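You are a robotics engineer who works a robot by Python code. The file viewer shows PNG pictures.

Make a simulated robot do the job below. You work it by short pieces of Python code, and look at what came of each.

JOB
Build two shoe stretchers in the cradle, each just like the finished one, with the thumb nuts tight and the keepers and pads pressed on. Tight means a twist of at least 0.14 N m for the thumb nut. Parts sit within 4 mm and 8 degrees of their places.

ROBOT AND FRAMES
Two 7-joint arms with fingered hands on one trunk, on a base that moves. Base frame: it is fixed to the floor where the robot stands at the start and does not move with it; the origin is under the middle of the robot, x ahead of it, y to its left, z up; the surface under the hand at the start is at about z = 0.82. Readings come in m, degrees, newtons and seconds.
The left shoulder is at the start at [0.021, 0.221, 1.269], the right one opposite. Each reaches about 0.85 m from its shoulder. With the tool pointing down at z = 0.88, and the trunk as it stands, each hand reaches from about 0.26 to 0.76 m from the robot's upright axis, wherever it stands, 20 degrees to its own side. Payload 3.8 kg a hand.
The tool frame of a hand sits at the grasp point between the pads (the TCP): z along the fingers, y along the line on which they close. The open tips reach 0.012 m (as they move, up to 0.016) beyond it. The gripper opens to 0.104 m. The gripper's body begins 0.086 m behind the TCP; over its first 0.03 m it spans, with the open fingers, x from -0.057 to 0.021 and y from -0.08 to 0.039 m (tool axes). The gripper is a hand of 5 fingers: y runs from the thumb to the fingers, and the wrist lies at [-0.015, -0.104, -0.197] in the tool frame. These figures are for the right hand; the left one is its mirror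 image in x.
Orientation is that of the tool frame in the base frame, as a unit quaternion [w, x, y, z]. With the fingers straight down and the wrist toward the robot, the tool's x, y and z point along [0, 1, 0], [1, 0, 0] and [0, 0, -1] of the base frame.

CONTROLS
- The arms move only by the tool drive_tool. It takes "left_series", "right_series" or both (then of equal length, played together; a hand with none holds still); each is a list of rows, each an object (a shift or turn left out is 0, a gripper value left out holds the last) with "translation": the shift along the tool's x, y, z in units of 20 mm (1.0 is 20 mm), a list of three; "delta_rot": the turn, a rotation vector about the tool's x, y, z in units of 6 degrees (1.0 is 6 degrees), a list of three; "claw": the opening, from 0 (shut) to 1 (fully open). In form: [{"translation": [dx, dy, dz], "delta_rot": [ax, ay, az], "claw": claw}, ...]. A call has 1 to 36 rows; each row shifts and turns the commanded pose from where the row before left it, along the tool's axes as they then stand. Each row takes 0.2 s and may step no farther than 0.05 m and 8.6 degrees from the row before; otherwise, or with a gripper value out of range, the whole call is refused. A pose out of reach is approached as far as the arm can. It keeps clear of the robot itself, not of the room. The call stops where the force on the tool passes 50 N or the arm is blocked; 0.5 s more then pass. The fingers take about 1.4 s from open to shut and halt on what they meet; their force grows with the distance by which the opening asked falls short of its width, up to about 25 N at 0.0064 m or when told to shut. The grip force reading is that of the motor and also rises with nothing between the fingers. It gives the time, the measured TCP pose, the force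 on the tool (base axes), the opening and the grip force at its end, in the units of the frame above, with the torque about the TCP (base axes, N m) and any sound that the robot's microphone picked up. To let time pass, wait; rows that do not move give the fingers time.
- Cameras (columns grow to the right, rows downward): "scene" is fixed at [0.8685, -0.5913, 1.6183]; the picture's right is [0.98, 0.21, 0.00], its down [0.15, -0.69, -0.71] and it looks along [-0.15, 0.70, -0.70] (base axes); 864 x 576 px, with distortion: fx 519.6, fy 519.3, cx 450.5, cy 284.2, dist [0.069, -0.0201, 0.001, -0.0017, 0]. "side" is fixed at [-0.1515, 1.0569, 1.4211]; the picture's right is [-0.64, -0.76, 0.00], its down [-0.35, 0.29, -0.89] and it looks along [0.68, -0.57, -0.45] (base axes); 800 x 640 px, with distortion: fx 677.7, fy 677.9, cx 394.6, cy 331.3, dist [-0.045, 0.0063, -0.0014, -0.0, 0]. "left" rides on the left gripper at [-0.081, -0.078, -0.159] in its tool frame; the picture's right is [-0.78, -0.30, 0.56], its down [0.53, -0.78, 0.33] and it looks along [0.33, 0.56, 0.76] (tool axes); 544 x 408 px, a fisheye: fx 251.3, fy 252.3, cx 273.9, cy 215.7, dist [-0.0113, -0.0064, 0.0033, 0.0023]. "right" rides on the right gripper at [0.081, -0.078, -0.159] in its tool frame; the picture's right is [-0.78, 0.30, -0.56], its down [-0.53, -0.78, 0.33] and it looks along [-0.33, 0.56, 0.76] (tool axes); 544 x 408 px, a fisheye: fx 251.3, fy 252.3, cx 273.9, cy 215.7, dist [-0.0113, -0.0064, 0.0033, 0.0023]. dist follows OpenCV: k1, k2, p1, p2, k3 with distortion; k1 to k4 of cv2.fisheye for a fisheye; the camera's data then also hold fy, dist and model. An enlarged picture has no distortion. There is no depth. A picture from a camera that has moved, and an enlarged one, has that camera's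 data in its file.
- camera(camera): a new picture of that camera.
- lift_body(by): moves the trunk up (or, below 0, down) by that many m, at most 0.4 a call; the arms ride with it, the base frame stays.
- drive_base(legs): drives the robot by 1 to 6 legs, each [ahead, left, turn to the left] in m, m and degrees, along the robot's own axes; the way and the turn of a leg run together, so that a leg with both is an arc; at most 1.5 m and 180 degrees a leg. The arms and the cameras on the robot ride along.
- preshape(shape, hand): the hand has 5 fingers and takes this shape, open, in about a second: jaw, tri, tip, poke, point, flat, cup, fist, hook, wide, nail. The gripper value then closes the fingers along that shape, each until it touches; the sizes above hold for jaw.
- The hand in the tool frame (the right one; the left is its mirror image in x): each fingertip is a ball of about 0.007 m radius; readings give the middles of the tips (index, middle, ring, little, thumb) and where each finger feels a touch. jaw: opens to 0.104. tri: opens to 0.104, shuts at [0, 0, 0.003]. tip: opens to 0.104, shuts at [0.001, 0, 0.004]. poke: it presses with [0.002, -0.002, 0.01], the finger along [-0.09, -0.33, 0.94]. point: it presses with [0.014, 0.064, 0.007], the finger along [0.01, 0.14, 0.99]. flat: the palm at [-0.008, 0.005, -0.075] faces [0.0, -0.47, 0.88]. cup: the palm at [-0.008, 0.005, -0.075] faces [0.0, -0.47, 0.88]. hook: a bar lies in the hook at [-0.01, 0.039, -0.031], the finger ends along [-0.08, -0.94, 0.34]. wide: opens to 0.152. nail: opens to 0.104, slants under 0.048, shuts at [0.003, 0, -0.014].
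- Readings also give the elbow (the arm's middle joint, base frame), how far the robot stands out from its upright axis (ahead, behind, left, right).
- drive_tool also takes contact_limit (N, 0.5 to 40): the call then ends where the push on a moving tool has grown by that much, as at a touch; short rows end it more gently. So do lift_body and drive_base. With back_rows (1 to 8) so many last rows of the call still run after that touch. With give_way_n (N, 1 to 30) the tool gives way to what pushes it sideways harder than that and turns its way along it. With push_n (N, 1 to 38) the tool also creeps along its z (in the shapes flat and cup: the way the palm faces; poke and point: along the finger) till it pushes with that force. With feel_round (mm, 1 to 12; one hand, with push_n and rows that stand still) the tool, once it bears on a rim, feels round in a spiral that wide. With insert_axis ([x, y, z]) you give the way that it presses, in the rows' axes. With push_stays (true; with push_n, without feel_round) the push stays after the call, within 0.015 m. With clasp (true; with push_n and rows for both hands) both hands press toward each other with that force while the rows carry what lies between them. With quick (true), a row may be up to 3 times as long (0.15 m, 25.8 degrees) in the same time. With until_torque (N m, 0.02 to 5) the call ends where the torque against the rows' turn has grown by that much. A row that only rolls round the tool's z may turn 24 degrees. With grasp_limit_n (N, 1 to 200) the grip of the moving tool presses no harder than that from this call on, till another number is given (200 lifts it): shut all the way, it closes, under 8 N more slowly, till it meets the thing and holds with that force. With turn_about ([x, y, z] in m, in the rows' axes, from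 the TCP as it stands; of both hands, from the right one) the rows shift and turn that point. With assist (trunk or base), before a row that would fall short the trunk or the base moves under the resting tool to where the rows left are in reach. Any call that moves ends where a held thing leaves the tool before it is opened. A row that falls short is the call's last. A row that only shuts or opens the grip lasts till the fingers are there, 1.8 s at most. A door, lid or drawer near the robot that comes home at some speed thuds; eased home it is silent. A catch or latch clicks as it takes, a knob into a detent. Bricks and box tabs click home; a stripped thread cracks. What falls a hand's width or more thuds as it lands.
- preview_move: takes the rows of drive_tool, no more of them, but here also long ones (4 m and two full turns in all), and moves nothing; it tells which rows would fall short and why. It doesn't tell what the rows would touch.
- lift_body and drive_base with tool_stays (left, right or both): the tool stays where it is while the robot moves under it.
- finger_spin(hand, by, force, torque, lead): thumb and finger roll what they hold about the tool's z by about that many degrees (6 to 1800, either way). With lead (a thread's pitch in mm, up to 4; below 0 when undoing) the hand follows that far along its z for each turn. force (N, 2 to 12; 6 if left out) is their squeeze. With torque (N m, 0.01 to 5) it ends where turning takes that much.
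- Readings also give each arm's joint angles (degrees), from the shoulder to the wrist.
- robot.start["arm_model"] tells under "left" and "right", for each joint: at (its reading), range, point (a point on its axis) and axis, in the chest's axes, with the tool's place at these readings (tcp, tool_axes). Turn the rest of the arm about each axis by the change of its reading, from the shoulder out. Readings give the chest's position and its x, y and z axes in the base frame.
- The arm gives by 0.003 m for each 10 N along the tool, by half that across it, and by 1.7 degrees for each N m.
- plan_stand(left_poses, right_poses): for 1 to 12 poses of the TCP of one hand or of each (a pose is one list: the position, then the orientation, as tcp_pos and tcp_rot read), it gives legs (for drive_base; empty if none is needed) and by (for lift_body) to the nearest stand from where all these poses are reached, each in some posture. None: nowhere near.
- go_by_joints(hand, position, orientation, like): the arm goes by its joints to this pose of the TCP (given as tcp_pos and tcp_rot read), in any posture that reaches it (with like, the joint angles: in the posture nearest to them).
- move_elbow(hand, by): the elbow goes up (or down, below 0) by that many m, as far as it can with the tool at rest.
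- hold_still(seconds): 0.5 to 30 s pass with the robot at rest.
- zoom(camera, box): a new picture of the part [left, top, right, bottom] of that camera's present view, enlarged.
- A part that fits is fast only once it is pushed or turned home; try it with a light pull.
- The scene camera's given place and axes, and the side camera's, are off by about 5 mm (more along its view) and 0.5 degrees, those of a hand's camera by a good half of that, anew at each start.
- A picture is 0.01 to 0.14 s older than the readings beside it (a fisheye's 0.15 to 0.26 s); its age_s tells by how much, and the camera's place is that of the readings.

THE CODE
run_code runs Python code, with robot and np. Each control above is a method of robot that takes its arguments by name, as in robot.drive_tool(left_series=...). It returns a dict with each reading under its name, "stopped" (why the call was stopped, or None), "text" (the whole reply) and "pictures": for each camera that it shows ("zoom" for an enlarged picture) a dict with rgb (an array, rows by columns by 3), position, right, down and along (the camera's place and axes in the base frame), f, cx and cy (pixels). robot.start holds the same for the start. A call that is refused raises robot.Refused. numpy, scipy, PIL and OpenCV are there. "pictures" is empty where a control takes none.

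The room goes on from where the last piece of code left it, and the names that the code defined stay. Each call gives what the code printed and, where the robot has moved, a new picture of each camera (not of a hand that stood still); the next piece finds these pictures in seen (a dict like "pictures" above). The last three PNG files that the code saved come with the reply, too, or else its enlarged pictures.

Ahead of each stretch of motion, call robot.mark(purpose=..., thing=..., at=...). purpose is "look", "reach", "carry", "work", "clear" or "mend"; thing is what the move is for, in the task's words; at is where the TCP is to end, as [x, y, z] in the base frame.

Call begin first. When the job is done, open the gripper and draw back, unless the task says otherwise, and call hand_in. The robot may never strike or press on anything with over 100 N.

Request:
begin()

```text
The code runs in /workdir/runs/start0.
clock: 0.0
left_tcp_pos: [0.4512, 0.227, 1.1457]
left_tcp_rot: [0.0, 0.707, 0.707, -0.001]
left_force: [-0.8, 0.2, 0.3]
left_moment: [-0.04, 0.0, 0.01]
left_gripper_width: 0.1035
left_grasp_force: 0.0
left_shape: jaw
left_fingertips: [[-0.0065, 0.0586, 0.0034], [0.0115, 0.0587, 0.0041], [0.0285, 0.0601, 0.0], [0.0426, 0.0576, -0.0191], [0.0, -0.0591, 0.0018]]
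left_joint angles: [40.2, 41.0, -14.5, 126.2, 42.6, -109.2, 34.9]
left_elbow: [0.1807, 0.405, 1.1108]
right_tcp_pos: [0.4253, -0.0679, 1.0715]
right_tcp_rot: [0.0, 0.707, 0.707, 0.0]
right_force: [0.2, -0.2, 0.2]
right_moment: [-0.02, -0.01, -0.02]
right_gripper_width: 0.1036
right_grasp_force: 0.0
right_shape: jaw
right_fingertips: [[0.0064, 0.0578, 0.0027], [-0.0108, 0.0595, 0.0037], [-0.0282, 0.0591, 0.0004], [-0.0431, 0.0566, -0.019], [-0.0008, -0.0583, 0.0024]]
right_joint angles: [27.3, 3.8, -28.3, 127.1, -2.5, -115.0, 27.4]
right_elbow: [0.1686, -0.2254, 1.018]
trunk travel left (down, up): [-0.341, 0.115]
robot x, y, heading: [-0.0001, 0.0031, -0.2]
stands out: [0.527, 0.316, 0.485, 0.3]
chest position: [-0.0186, -0.0011, 1.2701]
chest axes: [[0.9993, 0.0, -0.0368], [0.0, 1.0, -0.0001], [0.0368, 0.0001, 0.9993]]
at 0 s; pictures: scene, right, left, side
```

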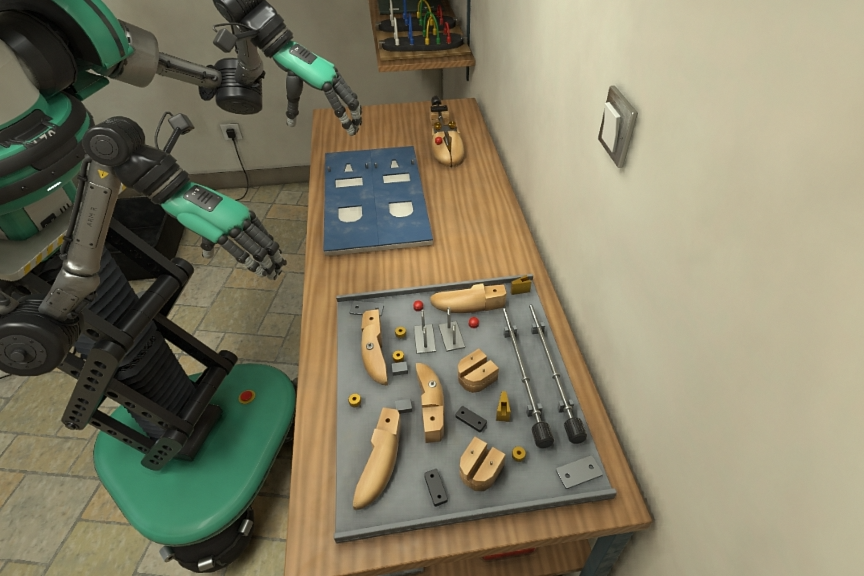

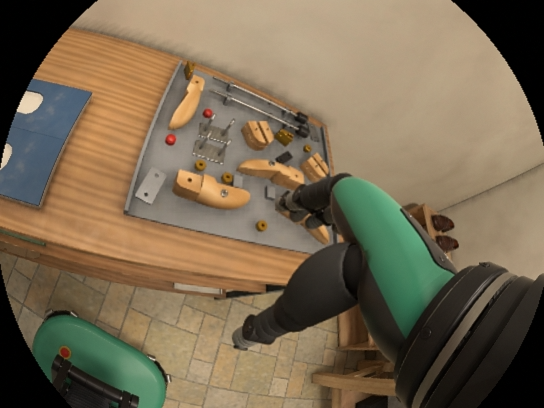

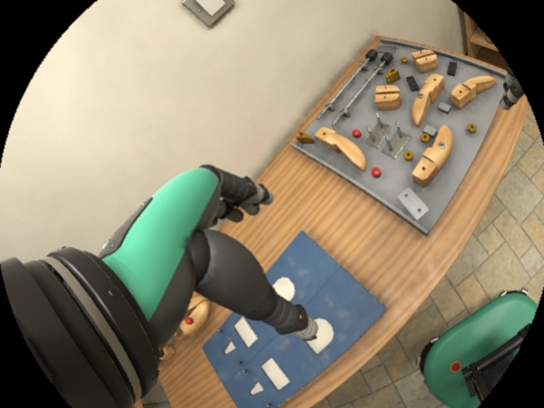

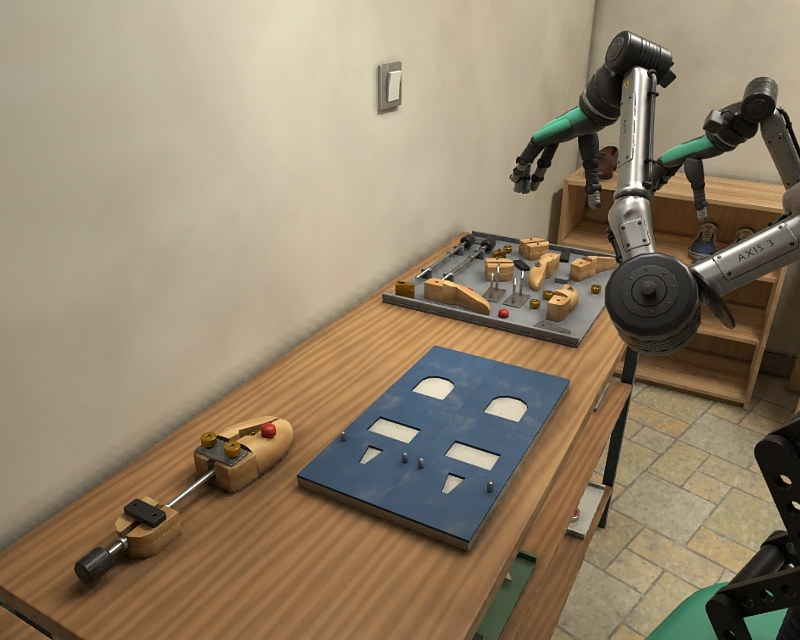

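```python
from PIL import Image
import cv2, json
print(robot.start.keys())
r=robot.zoom(camera="side", box=[60,390,320,598])
p=r['pictures']['zoom']; print({k:(v if k!='rgb' else v.shape) for k,v in p.items()})
Image.fromarray(p['rgb']).save('a.png')
r=robot.zoom(camera="scene", box=[400,85,500,175])
Image.fromarray(r['pictures']['zoom']['rgb']).save('b.png')
r=robot.zoom(camera="scene", box=[320,260,630,550])
Image.fromarray(r['pictures']['zoom']['rgb']).save('c.png')
print(r['text'])
for k,p in robot.start['pictures'].items(): print(k,{kk:(v if kk!='rgb' else v.shape) for kk,v in p.items()})
```

```text
dict_keys(['stopped', 'text', 'clock', 'left_tcp_pos', 'left_tcp_rot', 'left_force', 'left_moment', 'left_gripper_width', 'left_grasp_force', 'left_shape', 'left_fingertips', 'left_joint angles', 'left_elbow', 'right_tcp_pos', 'right_tcp_rot', 'right_force', 'right_moment', 'right_gripper_width', 'right_grasp_force', 'right_shape', 'right_fingertips', 'right_joint angles', 'right_elbow', 'trunk travel left (down, up)', 'robot x, y, heading', 'stands out', 'chest position', 'chest axes', 'pictures', 'arm_model'])
{'position': array([-0.1515,  1.0569,  1.4211]), 'right': array([-0.6449, -0.7643,  0.    ]), 'down': array([-0.3467,  0.2925, -0.8912]), 'along': array([ 0.6811, -0.5747, -0.4536]), 'f': 2033.3, 'cx': 1023.4, 'cy': -176.4, 'age_s': 0.015, 'rgb': (640, 800, 3)}
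2.02 times; it has an f, cx and cy of its own
scene {'position': array([ 0.8685, -0.5913,  1.6183]), 'right': array([0.9776, 0.2106, 0.    ]), 'down': array([ 0.1478, -0.6863, -0.7121]), 'along': array([-0.15  ,  0.6961, -0.7021]), 'f': 519.6, 'cx': 450.5, 'cy': 284.2, 'fy': 519.3, 'dist': array([ 0.069 , -0.0201,  0.001 , -0.0017,  0.    ]), 'model': 'radial', 'age_s': 0.017, 'rgb': (576, 864, 3)}
right {'position': array([0.3467, 0.0139, 1.2309]), 'right': array([ 0.2957, -0.7756,  0.5577]), 'down': array([-0.7776, -0.5346, -0.3311]), 'along': array([ 0.5549, -0.3357, -0.7612]), 'f': 251.3, 'cx': 273.9, 'cy': 215.7, 'fy': 252.3, 'dist': array([-0.0113, -0.0064,  0.0033,  0.0023]), 'model': 'fisheye', 'age_s': 0.233, 'rgb': (408, 544, 3)}
left {'position': array([0.3721, 0.1451, 1.3035]), 'right': array([-0.2953, -0.7758, -0.5575]), 'down': array([-0.7775,  0.5343, -0.3317]), 'along': array([ 0.5553,  0.3354, -0.761 ]), 'f': 251.3, 'cx': 273.9, 'cy': 215.7, 'fy': 252.3, 'dist': array([-0.0113, -0.0064,  0.0033,  0.0023]), 'model': 'fisheye', 'age_s': 0.232, 'rgb': (408, 544, 3)}
side {'position': array([-0.1515,  1.0569,  1.4211]), 'right': array([-0.6449, -0.7643,  0.    ]), 'down': array([-0.3467,  0.2925, -0.8912]), 'along': array([ 0.6811, -0.5747, -0.4536]), 'f': 677.7, 'cx': 394.6, 'cy': 331.3, 'fy': 677.9, 'dist': array([-0.045 ,  0.0063, -0.0014, -0.    ,  0.    ]), 'model': 'radial', 'age_s': 0.015, 'rgb': (640, 800, 3)}
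at 0 s; pictures: a.png, b.png, c.png
```

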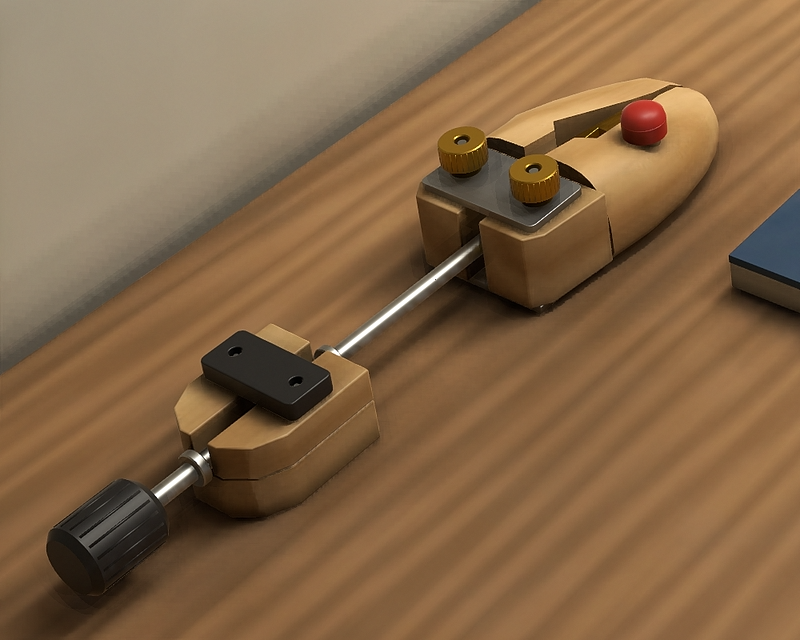

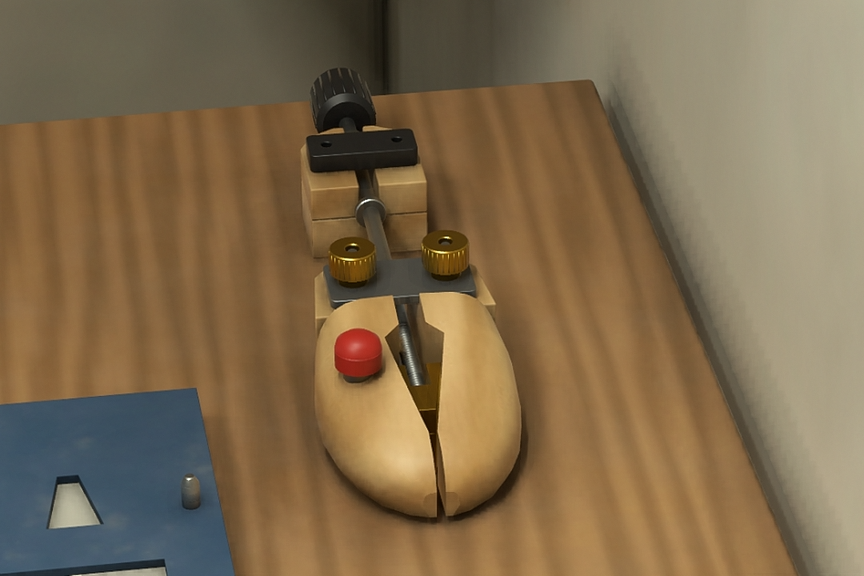

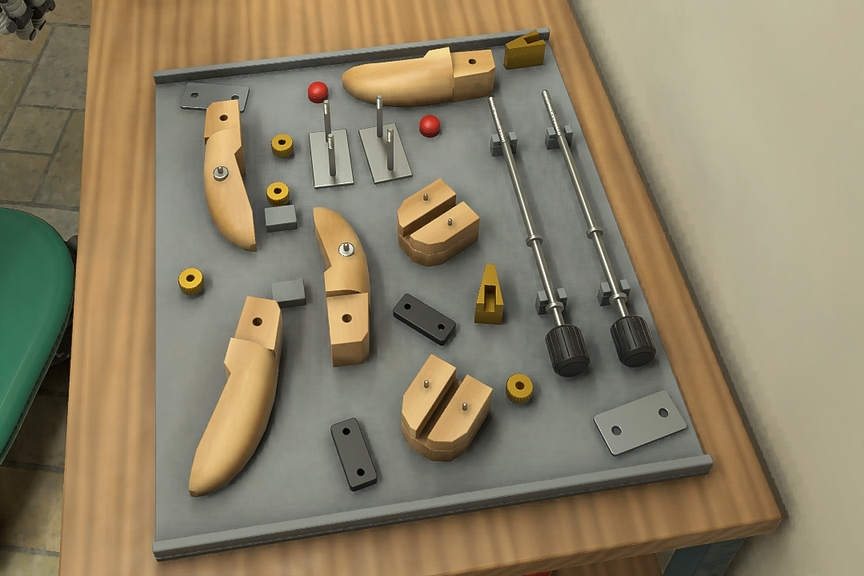

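```python
def Z(cam, box, name=None):
    r=robot.zoom(camera=cam, box=list(box))
    p=r['pictures']['zoom']
    if name: Image.fromarray(p['rgb']).save(name)
    return p
z1=Z('scene',[335,285,479,381],'a.png')
z2=Z('scene',[420,265,564,361],'b.png')
z3=Z('scene',[335,355,479,451],'c.png')
for z in (z1,z2,z3): print(z['f'],z['cx'],z['cy'])
```

```text
3125.6 692.0 -4.9
3120.4 183.1 115.4
3133.4 692.4 -423.9
at 0 s; pictures: a.png, b.png, c.png
```

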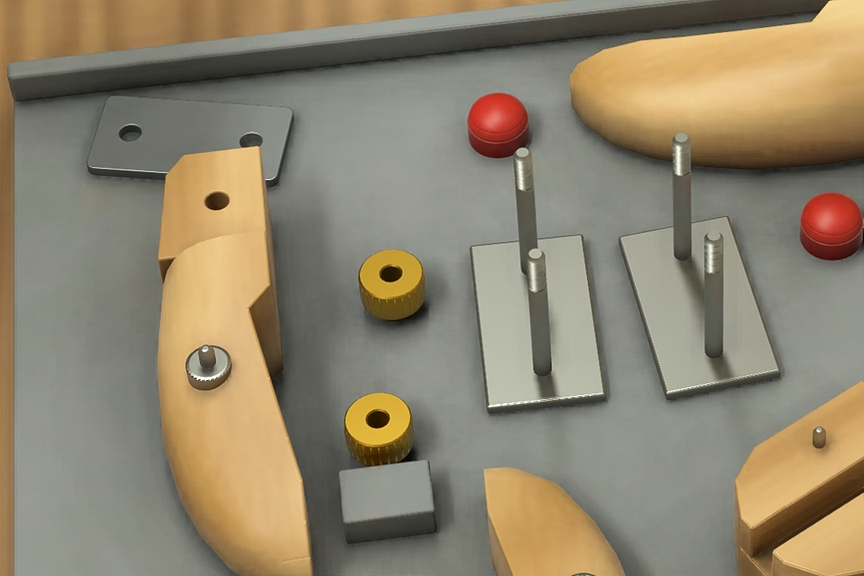

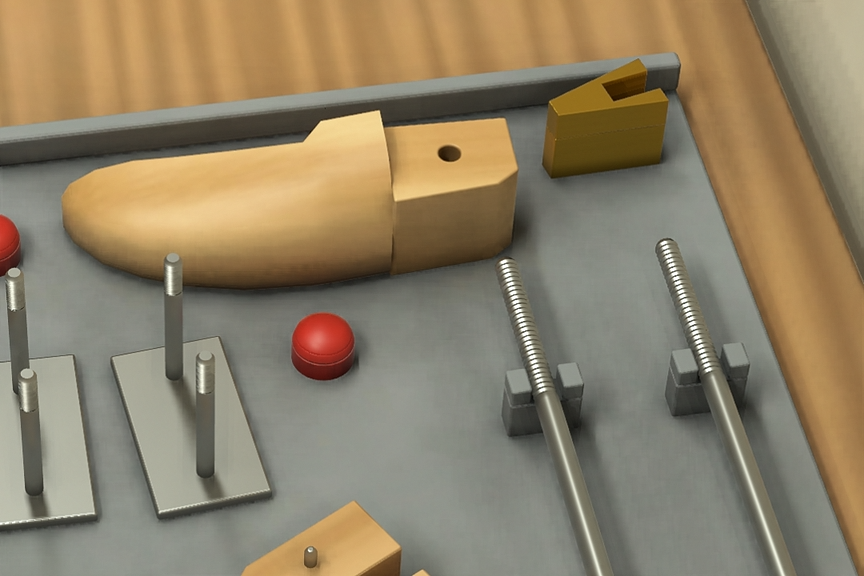

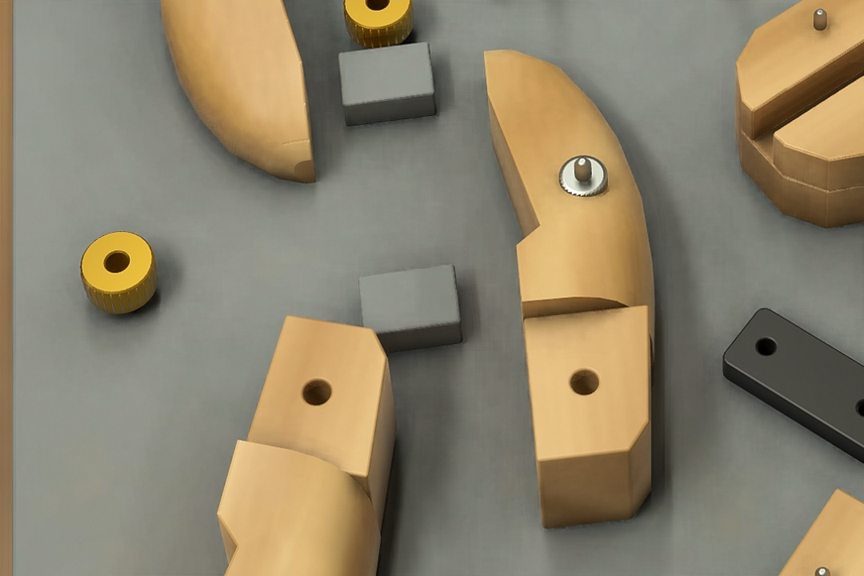

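```python
z4=Z('scene',[450,335,594,431],'a.png')
z5=Z('scene',[335,420,479,516],'b.png')
z6=Z('scene',[455,405,611,509],'c.png')
```

```text
at 0 s; pictures: a.png, b.png, c.png
```

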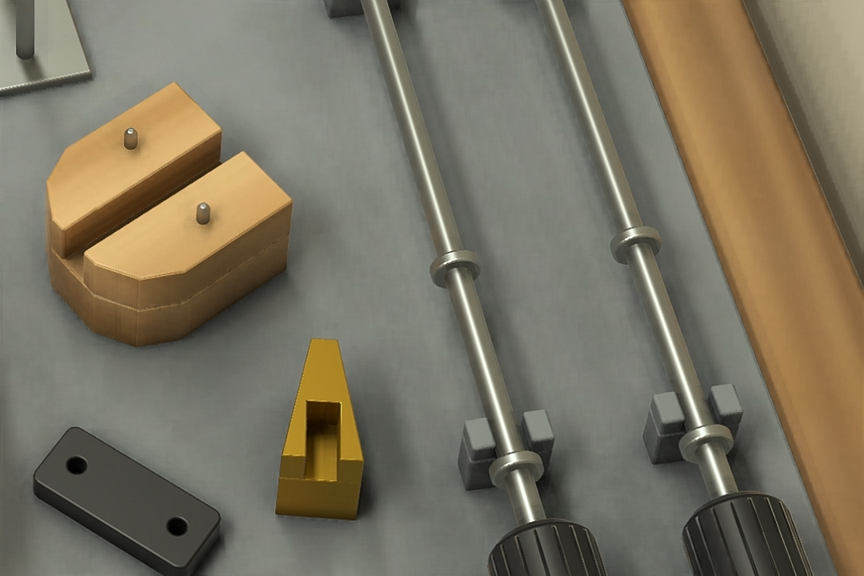

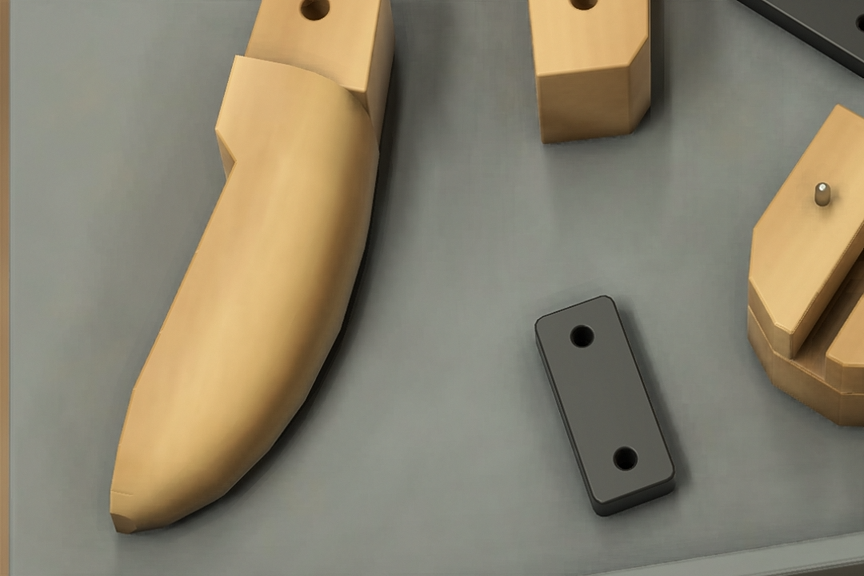

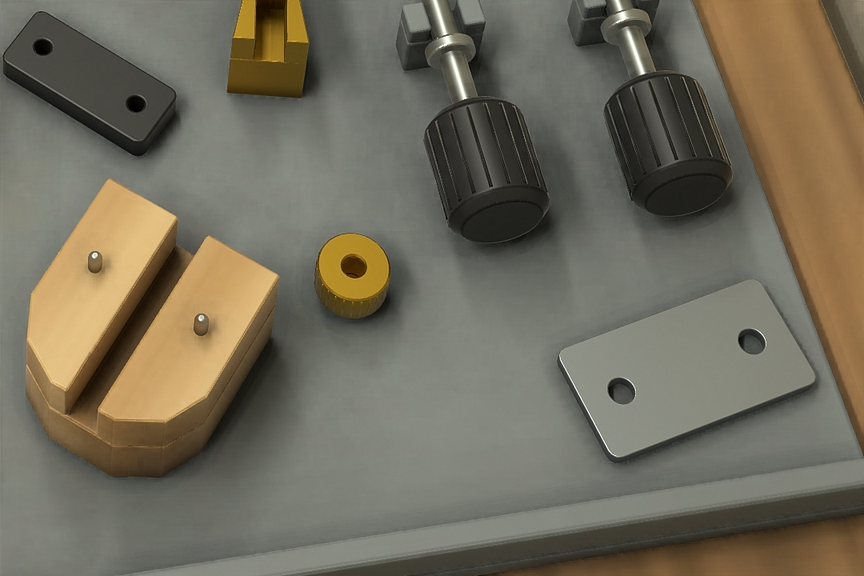

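```python
z7=Z('scene',[295,140,475,260],'a.png')
z8=Z('side',[290,330,580,562],'b.png')
z9=Z('side',[380,200,620,392],'c.png')
```

```text
at 0 s; pictures: a.png, b.png, c.png
```

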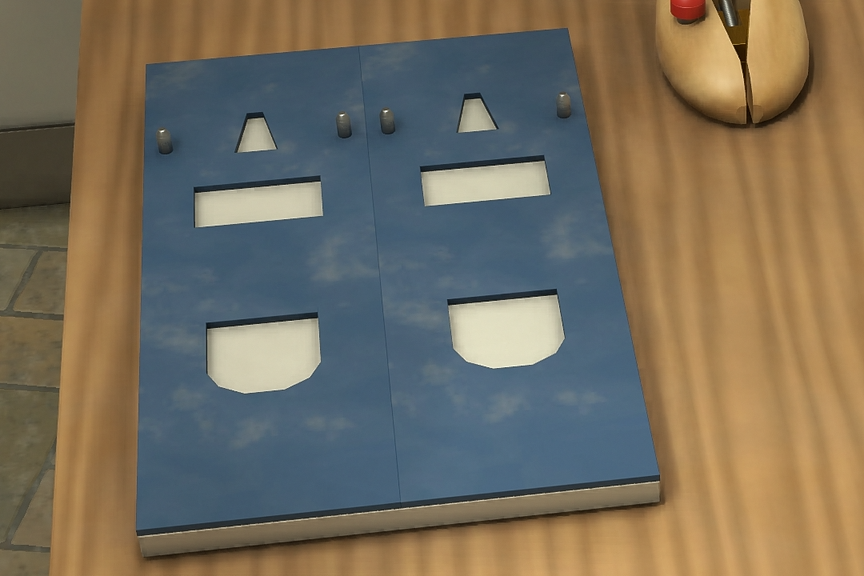

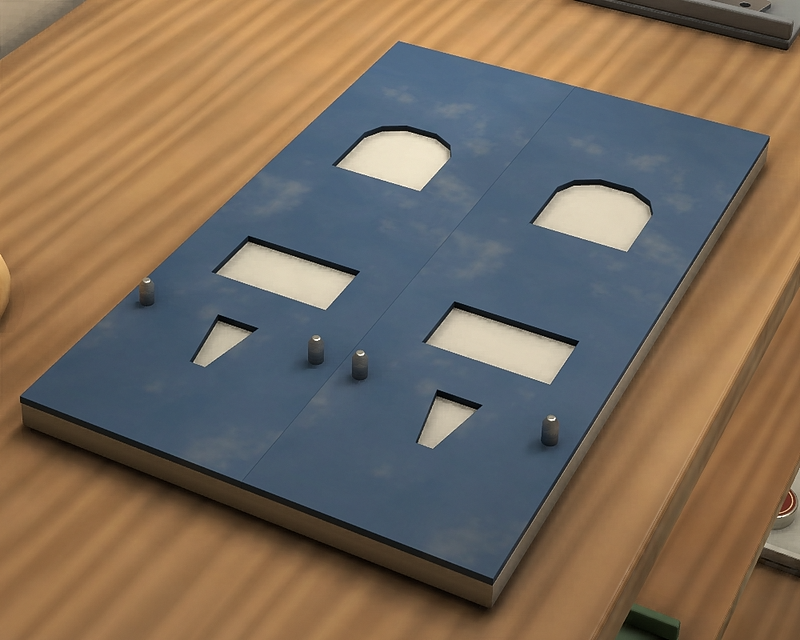

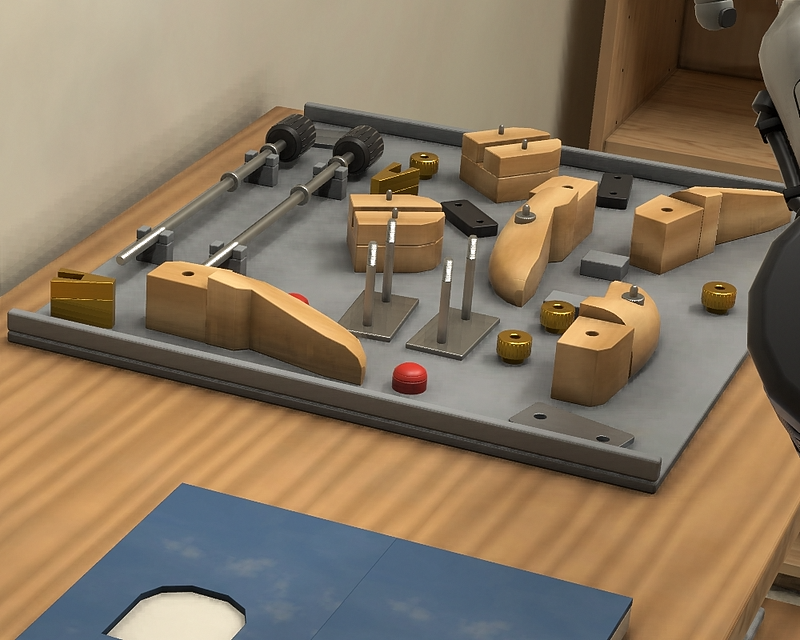

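```python
m1=Z('side',[180,400,310,504],'a.png')
m2=Z('side',[65,485,195,589],'b.png')
m3=Z('scene',[415,115,487,171],'c.png')
```

```text
at 0 s; pictures: a.png, b.png, c.png
```

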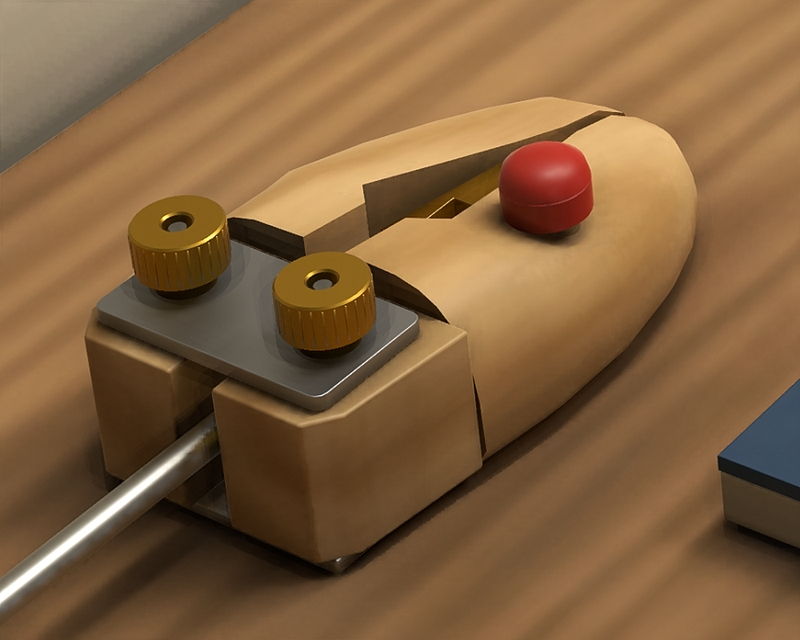

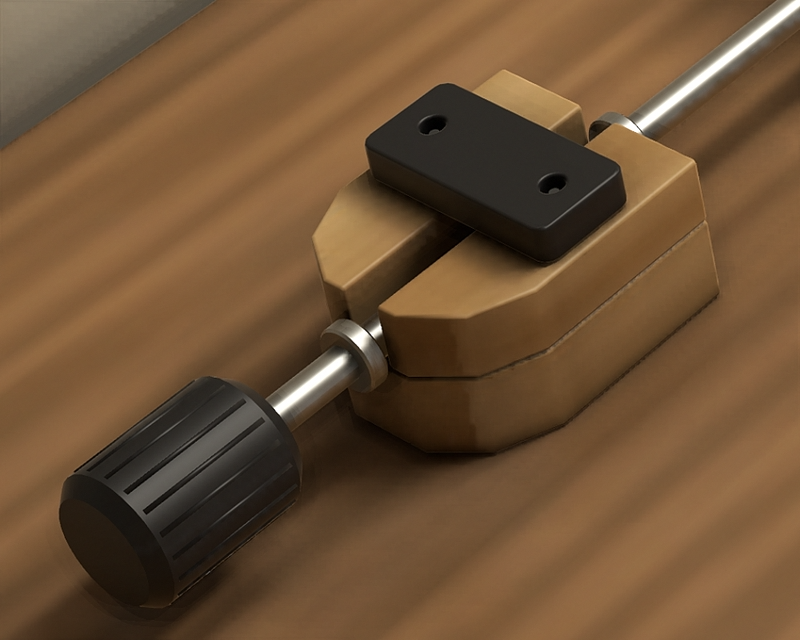

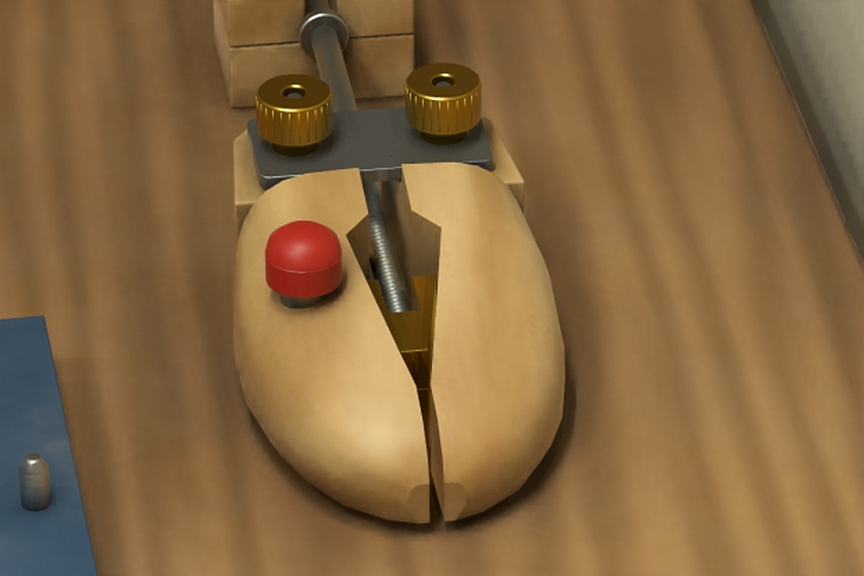

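```python
from scipy.spatial.transform import Rotation as Rot
from scipy.optimize import least_squares
np.set_printoptions(precision=4,suppress=True,linewidth=160)
def rawR(p):
    M=np.array([p['right'],p['down'],p['along']]).T
    U,_,Vt=np.linalg.svd(M); return U@Vt
def ray0(p,u,v):
    d=rawR(p)@np.array([(u-p['cx'])/p['f'],(v-p['cy'])/p['f'],1.]); return np.array(p['position']),d/np.linalg.norm(d)
def tri0(*obs):
    A=np.zeros((3,3));b=np.zeros(3);rs=[ray0(*o) for o in obs]
    for o,d in rs:
        P=np.eye(3)-np.outer(d,d);A+=P;b+=P@o
    X=np.linalg.solve(A,b)
    return X,[round(1000*np.linalg.norm(np.cross(X-o,d)),1) for o,d in rs]
def onz0(p,u,v,z):
    o,d=ray0(p,u,v);return o+d*(z-o[2])/d[2]
for n,a,b in [('c far-left',(146,65),(494,579)),('c far right',(568,29),(21,399)),('c near left',(137,529),(769,136)),('c near right',(659,475),(399,41)),
  ('pin1',(164,130),(551,417)),('pin4',(564,94),(147,280))]:
    print(n,tri0((z7,*a),(z8,*b)))
print('stud',tri0((z1,523,152),(z9,449,257)),tri0((z1,536,253),(z9,472,237)))
print('stud',tri0((z1,681,138),(z9,372,243)),tri0((z1,713,237),(z9,393,221)))
print('tray',tri0((z1,10,66),(z9,661,458)))
for u,v in [(10,66)]: print(onz0(z1,u,v,0.83))
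print(onz0(z6,750,341,0.83),onz0(z6,621,390,0.83),onz0(z5,120,520,0.83),onz0(z2,640,60,0.85))
print(json.dumps(robot.start['arm_model'],default=lambda x:x.tolist()))
for c in ('right','left'):
    p=Z(c,[130,50,340,250] if c=='right' else [200,230,400,400], c+'.png'); print({k:(v if k!='rgb' else v.shape) for k,v in p.items()})
```

```text
c far-left (array([0.246 , 0.6111, 0.8466]), [np.float64(3.4), np.float64(3.4)])
c far right (array([0.4784, 0.6995, 0.8468]), [np.float64(4.6), np.float64(4.6)])
c near left (array([0.3967, 0.2204, 0.8445]), [np.float64(4.1), np.float64(4.1)])
c near right (array([0.6289, 0.3076, 0.8458]), [np.float64(4.3), np.float64(4.3)])
pin1 (array([0.2924, 0.527 , 0.8598]), [np.float64(3.7), np.float64(3.7)])
pin4 (array([0.5019, 0.6062, 0.8609]), [np.float64(4.5), np.float64(4.5)])
stud (array([0.6733, 0.0438, 0.8939]), [np.float64(4.5), np.float64(4.5)]) (array([0.6873, 0.0053, 0.8928]), [np.float64(4.3), np.float64(4.3)])
stud (array([0.7207, 0.0609, 0.8931]), [np.float64(4.1), np.float64(4.1)]) (array([0.7386, 0.0224, 0.8929]), [np.float64(4.7), np.float64(4.7)])
tray (array([0.4776, 0.088 , 0.8464]), [np.float64(4.9), np.float64(4.9)])
[0.4734 0.1052 0.83  ]
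[ 1.0035 -0.1643  0.83  ] [ 0.9682 -0.1869  0.83  ] [ 0.6603 -0.3029  0.83  ] [0.8579 0.2324 0.85  ]
{"left": {"at": [40.23, 40.97, -14.5, 126.23, 42.65, -109.23, 34.91], "range": [[-66.0, 170.0], [-23.0, 147.0], [-147.0, 147.0], [2.0, 144.0], [-164.0, 164.0], [-115.0, 115.0], [-172.0, 172.0]], "point": [[0.0398, 0.152, 0.0003], [0.0398, 0.221, 0.0003], [0.0825, 0.2785, -0.0502], [0.2072, 0.4069, -0.1532], [0.2749, 0.3626, -0.0801], [0.3626, 0.2421, 0.0858], [0.3973, 0.2421, 0.0431]], "axis": [[0.0, -1.0, -0.0001], [0.7633, 0.0, 0.646], [-0.4878, -0.6557, 0.5763], [0.219, -0.7309, -0.6464], [-0.3934, 0.5401, -0.744], [-0.4439, -0.8203, -0.3608], [-0.6306, -0.0001, 0.7761]], "slides": [false, false, false, false, false, false, false], "tcp": [0.4742, 0.2271, -0.1075], "tool_axes": [[-0.0003, 1.0, -0.0001], [0.9993, 0.0003, 0.0365], [0.0365, -0.0001, -0.9993]]}, "right": {"at": [27.32, 3.82, -28.31, 127.14, -2.51, -114.97, 27.41], "range": [[-66.0, 170.0], [-23.0, 147.0], [-147.0, 147.0], [2.0, 144.0], [-164.0, 164.0], [-115.0, 115.0], [-172.0, 172.0]], "point": [[0.0398, -0.1522, 0.0002], [0.0398, -0.2212, 0.0002], [0.0799, -0.227, -0.0774], [0.1971, -0.2266, -0.2475], [0.2597, -0.1759, -0.174], [0.3397, -0.0829, 0.0122], [0.3744, -0.0829, -0.0305]], "axis": [[0.0, -1.0, -0.0001], [-0.8884, 0.0, -0.459], [0.458, -0.0665, -0.8864], [0.3943, -0.8785, 0.2697], [0.3585, 0.4173, 0.8351], [0.3569, -0.8878, 0.2904], [0.6307, -0.0003, -0.776]], "slides": [false, false, false, false, false, false, false], "tcp": [0.4513, -0.0679, -0.1811], "tool_axes": [[0.0003, 1.0, -0.0001], [0.9993, -0.0003, 0.0366], [0.0366, -0.0001, -0.9993]]}}
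{'position': array([0.3467, 0.0139, 1.2309]), 'right': array([ 0.2957, -0.7756,  0.5577]), 'down': array([-0.7776, -0.5346, -0.3311]), 'along': array([ 0.5549, -0.3357, -0.7612]), 'f': 487.1, 'cx': 387.4, 'cy': 456.3, 'age_s': 0.233, 'rgb': (544, 544, 3)}
{'position': array([0.3721, 0.1451, 1.3035]), 'right': array([-0.2953, -0.7758, -0.5575]), 'down': array([-0.7775,  0.5343, -0.3317]), 'along': array([ 0.5553,  0.3354, -0.761 ]), 'f': 500.2, 'cx': 189.9, 'cy': 0.1, 'age_s': 0.232, 'rgb': (544, 544, 3)}
at 0 s; pictures: right.png, left.png
```

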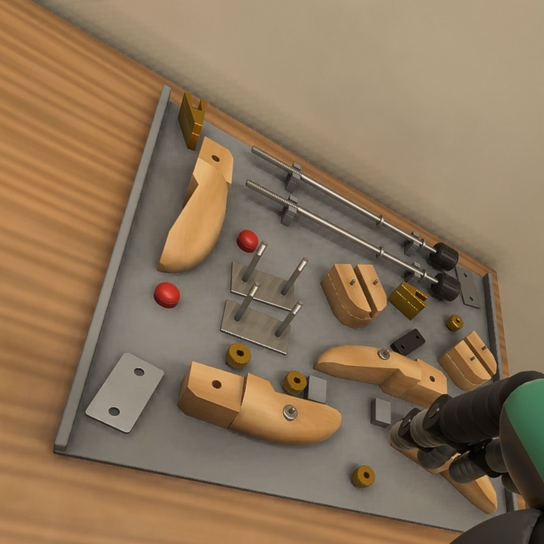

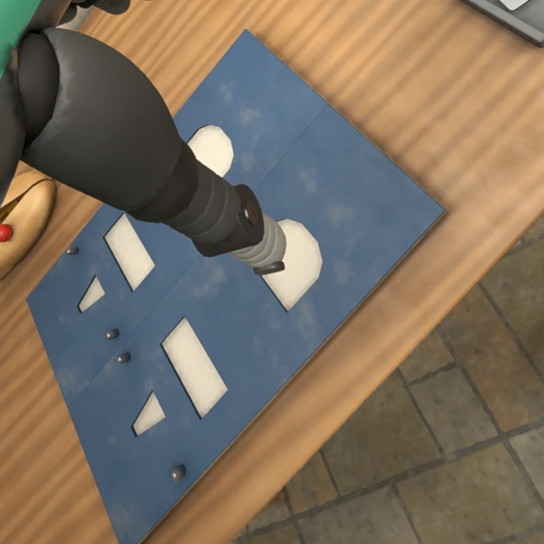

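```python
import os, pickle
from scipy.ndimage import map_coordinates, gaussian_filter
LIB=r'''
import numpy as np, cv2
from PIL import Image
from scipy.spatial.transform import Rotation as Rot
from scipy.optimize import least_squares
from scipy.ndimage import map_coordinates, gaussian_filter
CORR={k:np.zeros(6) for k in ('scene','side','left','right')}   # rotvec, shift, in camera axes
def campose(p,corr=None):
    c=(corr or CORR)[p['cam']]
    R=rawR(p); return np.array(p['position'])+R@c[3:6], R@Rot.from_rotvec(c[:3]).as_matrix()
def proj(p,X,corr=None):
    o,R=campose(p,corr); Y=(np.asarray(X,float)-o)@R
    x=Y[...,0]/Y[...,2]; y=Y[...,1]/Y[...,2]
    m=p.get('model')
    if m=='radial':
        k1,k2,p1,p2,k3=p['dist']; r2=x*x+y*y; s=1+k1*r2+k2*r2**2+k3*r2**3
        x,y=x*s+2*p1*x*y+p2*(r2+2*x*x), y*s+p1*(r2+2*y*y)+2*p2*x*y
    elif m=='fisheye':
        k=p['dist']; r=np.hypot(Y[...,0],Y[...,1])+1e-12; t=np.arctan2(r,Y[...,2])
        td=t*(1+k[0]*t**2+k[1]*t**4+k[2]*t**6+k[3]*t**8); x,y=Y[...,0]/r*td,Y[...,1]/r*td
    return np.stack([p['f']*x+p['cx'],p.get('fy',p['f'])*y+p['cy']],-1)
def ray(p,u,v,corr=None):
    o,R=campose(p,corr); m=p.get('model')
    K=np.array([[p['f'],0,p['cx']],[0,p.get('fy',p['f']),p['cy']],[0,0,1.]])
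    if m=='radial': x,y=cv2.undistortPoints(np.array([[[u,v]]],float),K,np.array(p['dist']))[0,0]
    elif m=='fisheye': x,y=cv2.fisheye.undistortPoints(np.array([[[u,v]]],float),K,np.array(p['dist']))[0,0]
    else: x,y=(u-p['cx'])/p['f'],(v-p['cy'])/p['f']
    d=R@np.array([x,y,1.]); return o,d/np.linalg.norm(d)
def tri(*obs):
    A=np.zeros((3,3));b=np.zeros(3);rs=[ray(*o) for o in obs]
    for o,d in rs:
        P=np.eye(3)-np.outer(d,d);A+=P;b+=P@o
    X=np.linalg.solve(A,b)
    return X,[round(float(1000*np.linalg.norm(np.cross(X-o,d))),2) for o,d in rs]
def onz(p,u,v,z):
    o,d=ray(p,u,v);return o+d*(z-o[2])/d[2]
def full(cam):
    p=dict(robot.camera(camera=cam)['pictures'][cam]); p['cam']=cam; return p
def Z(cam, box, name=None):
    p=dict(robot.zoom(camera=cam, box=[int(round(b)) for b in box])['pictures']['zoom']); p['cam']=cam
    if name: Image.fromarray(p['rgb']).save(name)
    return p
def ZP(cam,X,k=6,name=None,base=None):
    b=base or (BASE[cam] if cam in('scene','side') else full(cam))
    u,v=proj(b,X); H,W=b['rgb'].shape[:2]
    w,h=W/k,H/k
    if cam in('left','right'): h=w
    l=min(max(u-w/2,0),W-w); t=min(max(v-h/2,0),H-h)
    return Z(cam,[l,t,l+w,t+h],name)
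def save(img,name): Image.fromarray(np.ascontiguousarray(img)).save(name)
def draw(p,polys=(),pts=(),name=None,col=(0,255,0),up=1,crop=None):
    im=np.ascontiguousarray(p['rgb']).copy()
    if up!=1: im=cv2.resize(im,None,fx=up,fy=up,interpolation=cv2.INTER_CUBIC)
    f=lambda X:np.round(((proj(p,X)+0.5)*up-0.5)*16).astype(np.int32)
    for P in polys: cv2.polylines(im,[f(np.array(P))],False,col,1,cv2.LINE_AA,4)
    for X in pts: cv2.circle(im,tuple(int(a) for a in f(X)),40,(255,0,255),1,cv2.LINE_AA,4)
    if crop is not None:
        l,t,r,b=[int(c*up) for c in crop]; im=im[max(t,0):b,max(l,0):r]
    if name: save(im,name)
    return im
'''
open('lib1.py','w').write(LIB); exec(LIB)
BASE={}
for k,p in robot.start['pictures'].items():
    BASE[k]=dict(p); BASE[k]['cam']=k
for z in (z1,z2,z3,z4,z5,z6,z7,m3): z['cam']='scene'
for z in (z8,z9,m1,m2): z['cam']='side'
print(os.getcwd())
# fingertips of both hands as the fixed cameras see them
def qR(q): return Rot.from_quat([q[1],q[2],q[3],q[0]]).as_matrix()
S=robot.start
tips={h:np.array(S[h+'_tcp_pos'])+np.array(S[h+'_fingertips'])@qR(S[h+'_tcp_rot']).T for h in('left','right')}
a=ZP('scene',S['right_tcp_pos'],6); draw(a,pts=tips['right'],name='a.png')
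b=ZP('scene',S['left_tcp_pos'],6); draw(b,pts=tips['left'],name='b.png')
c=ZP('side',S['left_tcp_pos'],5); draw(c,pts=tips['left'],name='c.png')
```

```text
/workdir/runs/start0
at 0 s; pictures: a.png, b.png, c.png
```

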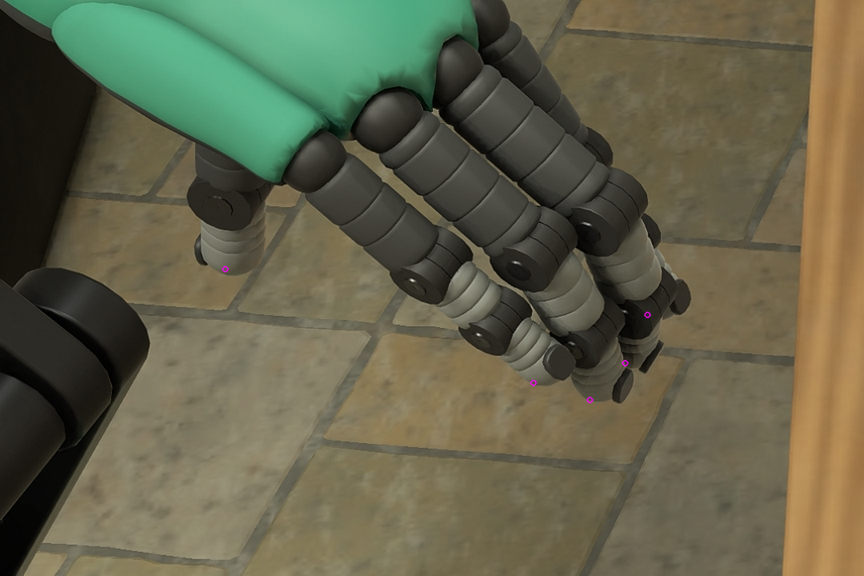

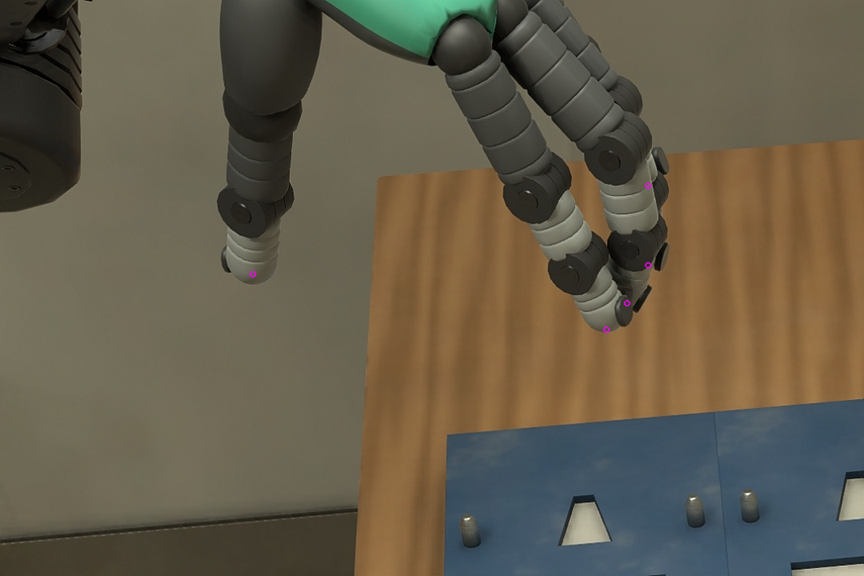

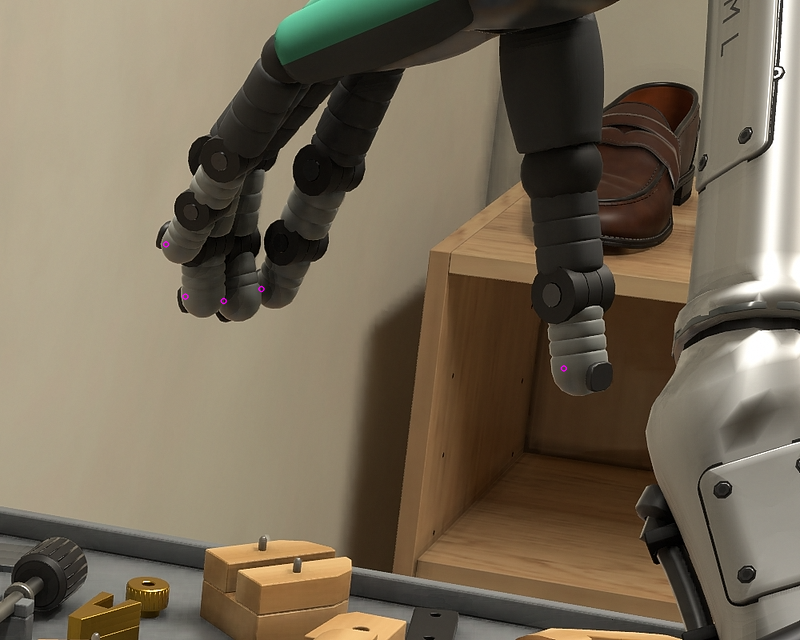

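```python
ta,tb,tc=a,b,c
r1=ZP('right',[0.70,0.03,0.86],6,'a.png')
l1=ZP('left',[0.70,0.03,0.86],6,'b.png')
l2=ZP('left',[0.34,0.52,0.845],5,'c.png')
for z in (r1,l1,l2): print(z['f'],z['cx'],z['cy'],z['rgb'].shape)
```

```text
1211.9 592.9 716.4 (544, 544, 3)
1009.7 -278.3 666.4 (544, 544, 3)
828.7 323.0 -285.0 (544, 544, 3)
at 0 s; pictures: a.png, b.png, c.png
```

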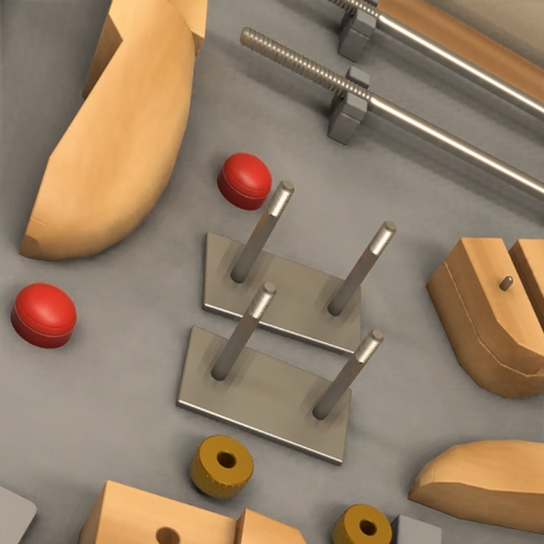

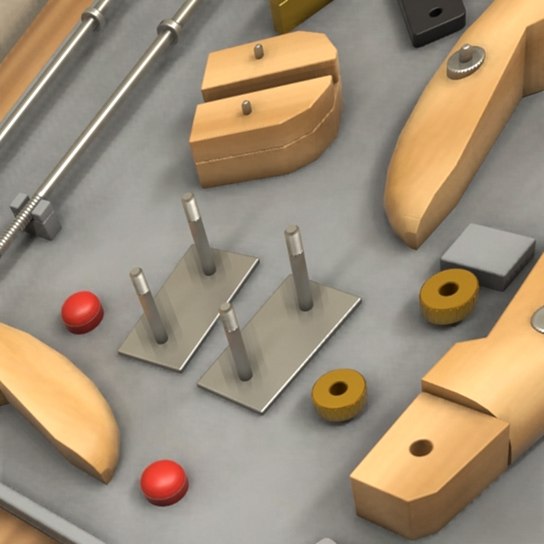

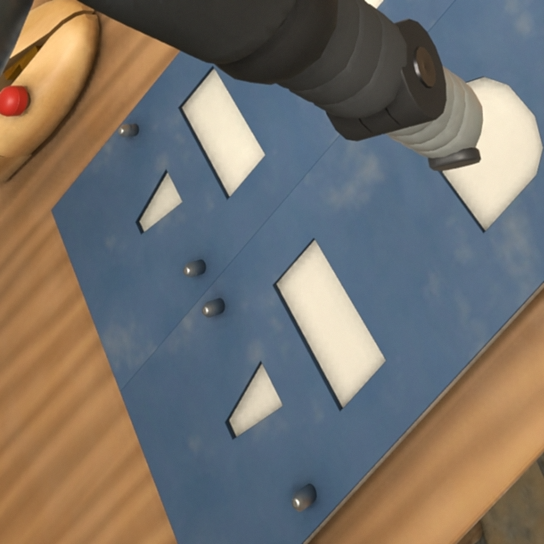

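```python
s1=ZP('side',[0.66,0.03,0.86],6,'a.png')
r2=ZP('right',[0.55,0.27,0.845],3.5,'b.png')
l3=ZP('left',[0.50,0.27,0.845],4,'c.png')
```

```text
at 0 s; pictures: a.png, b.png, c.png
```

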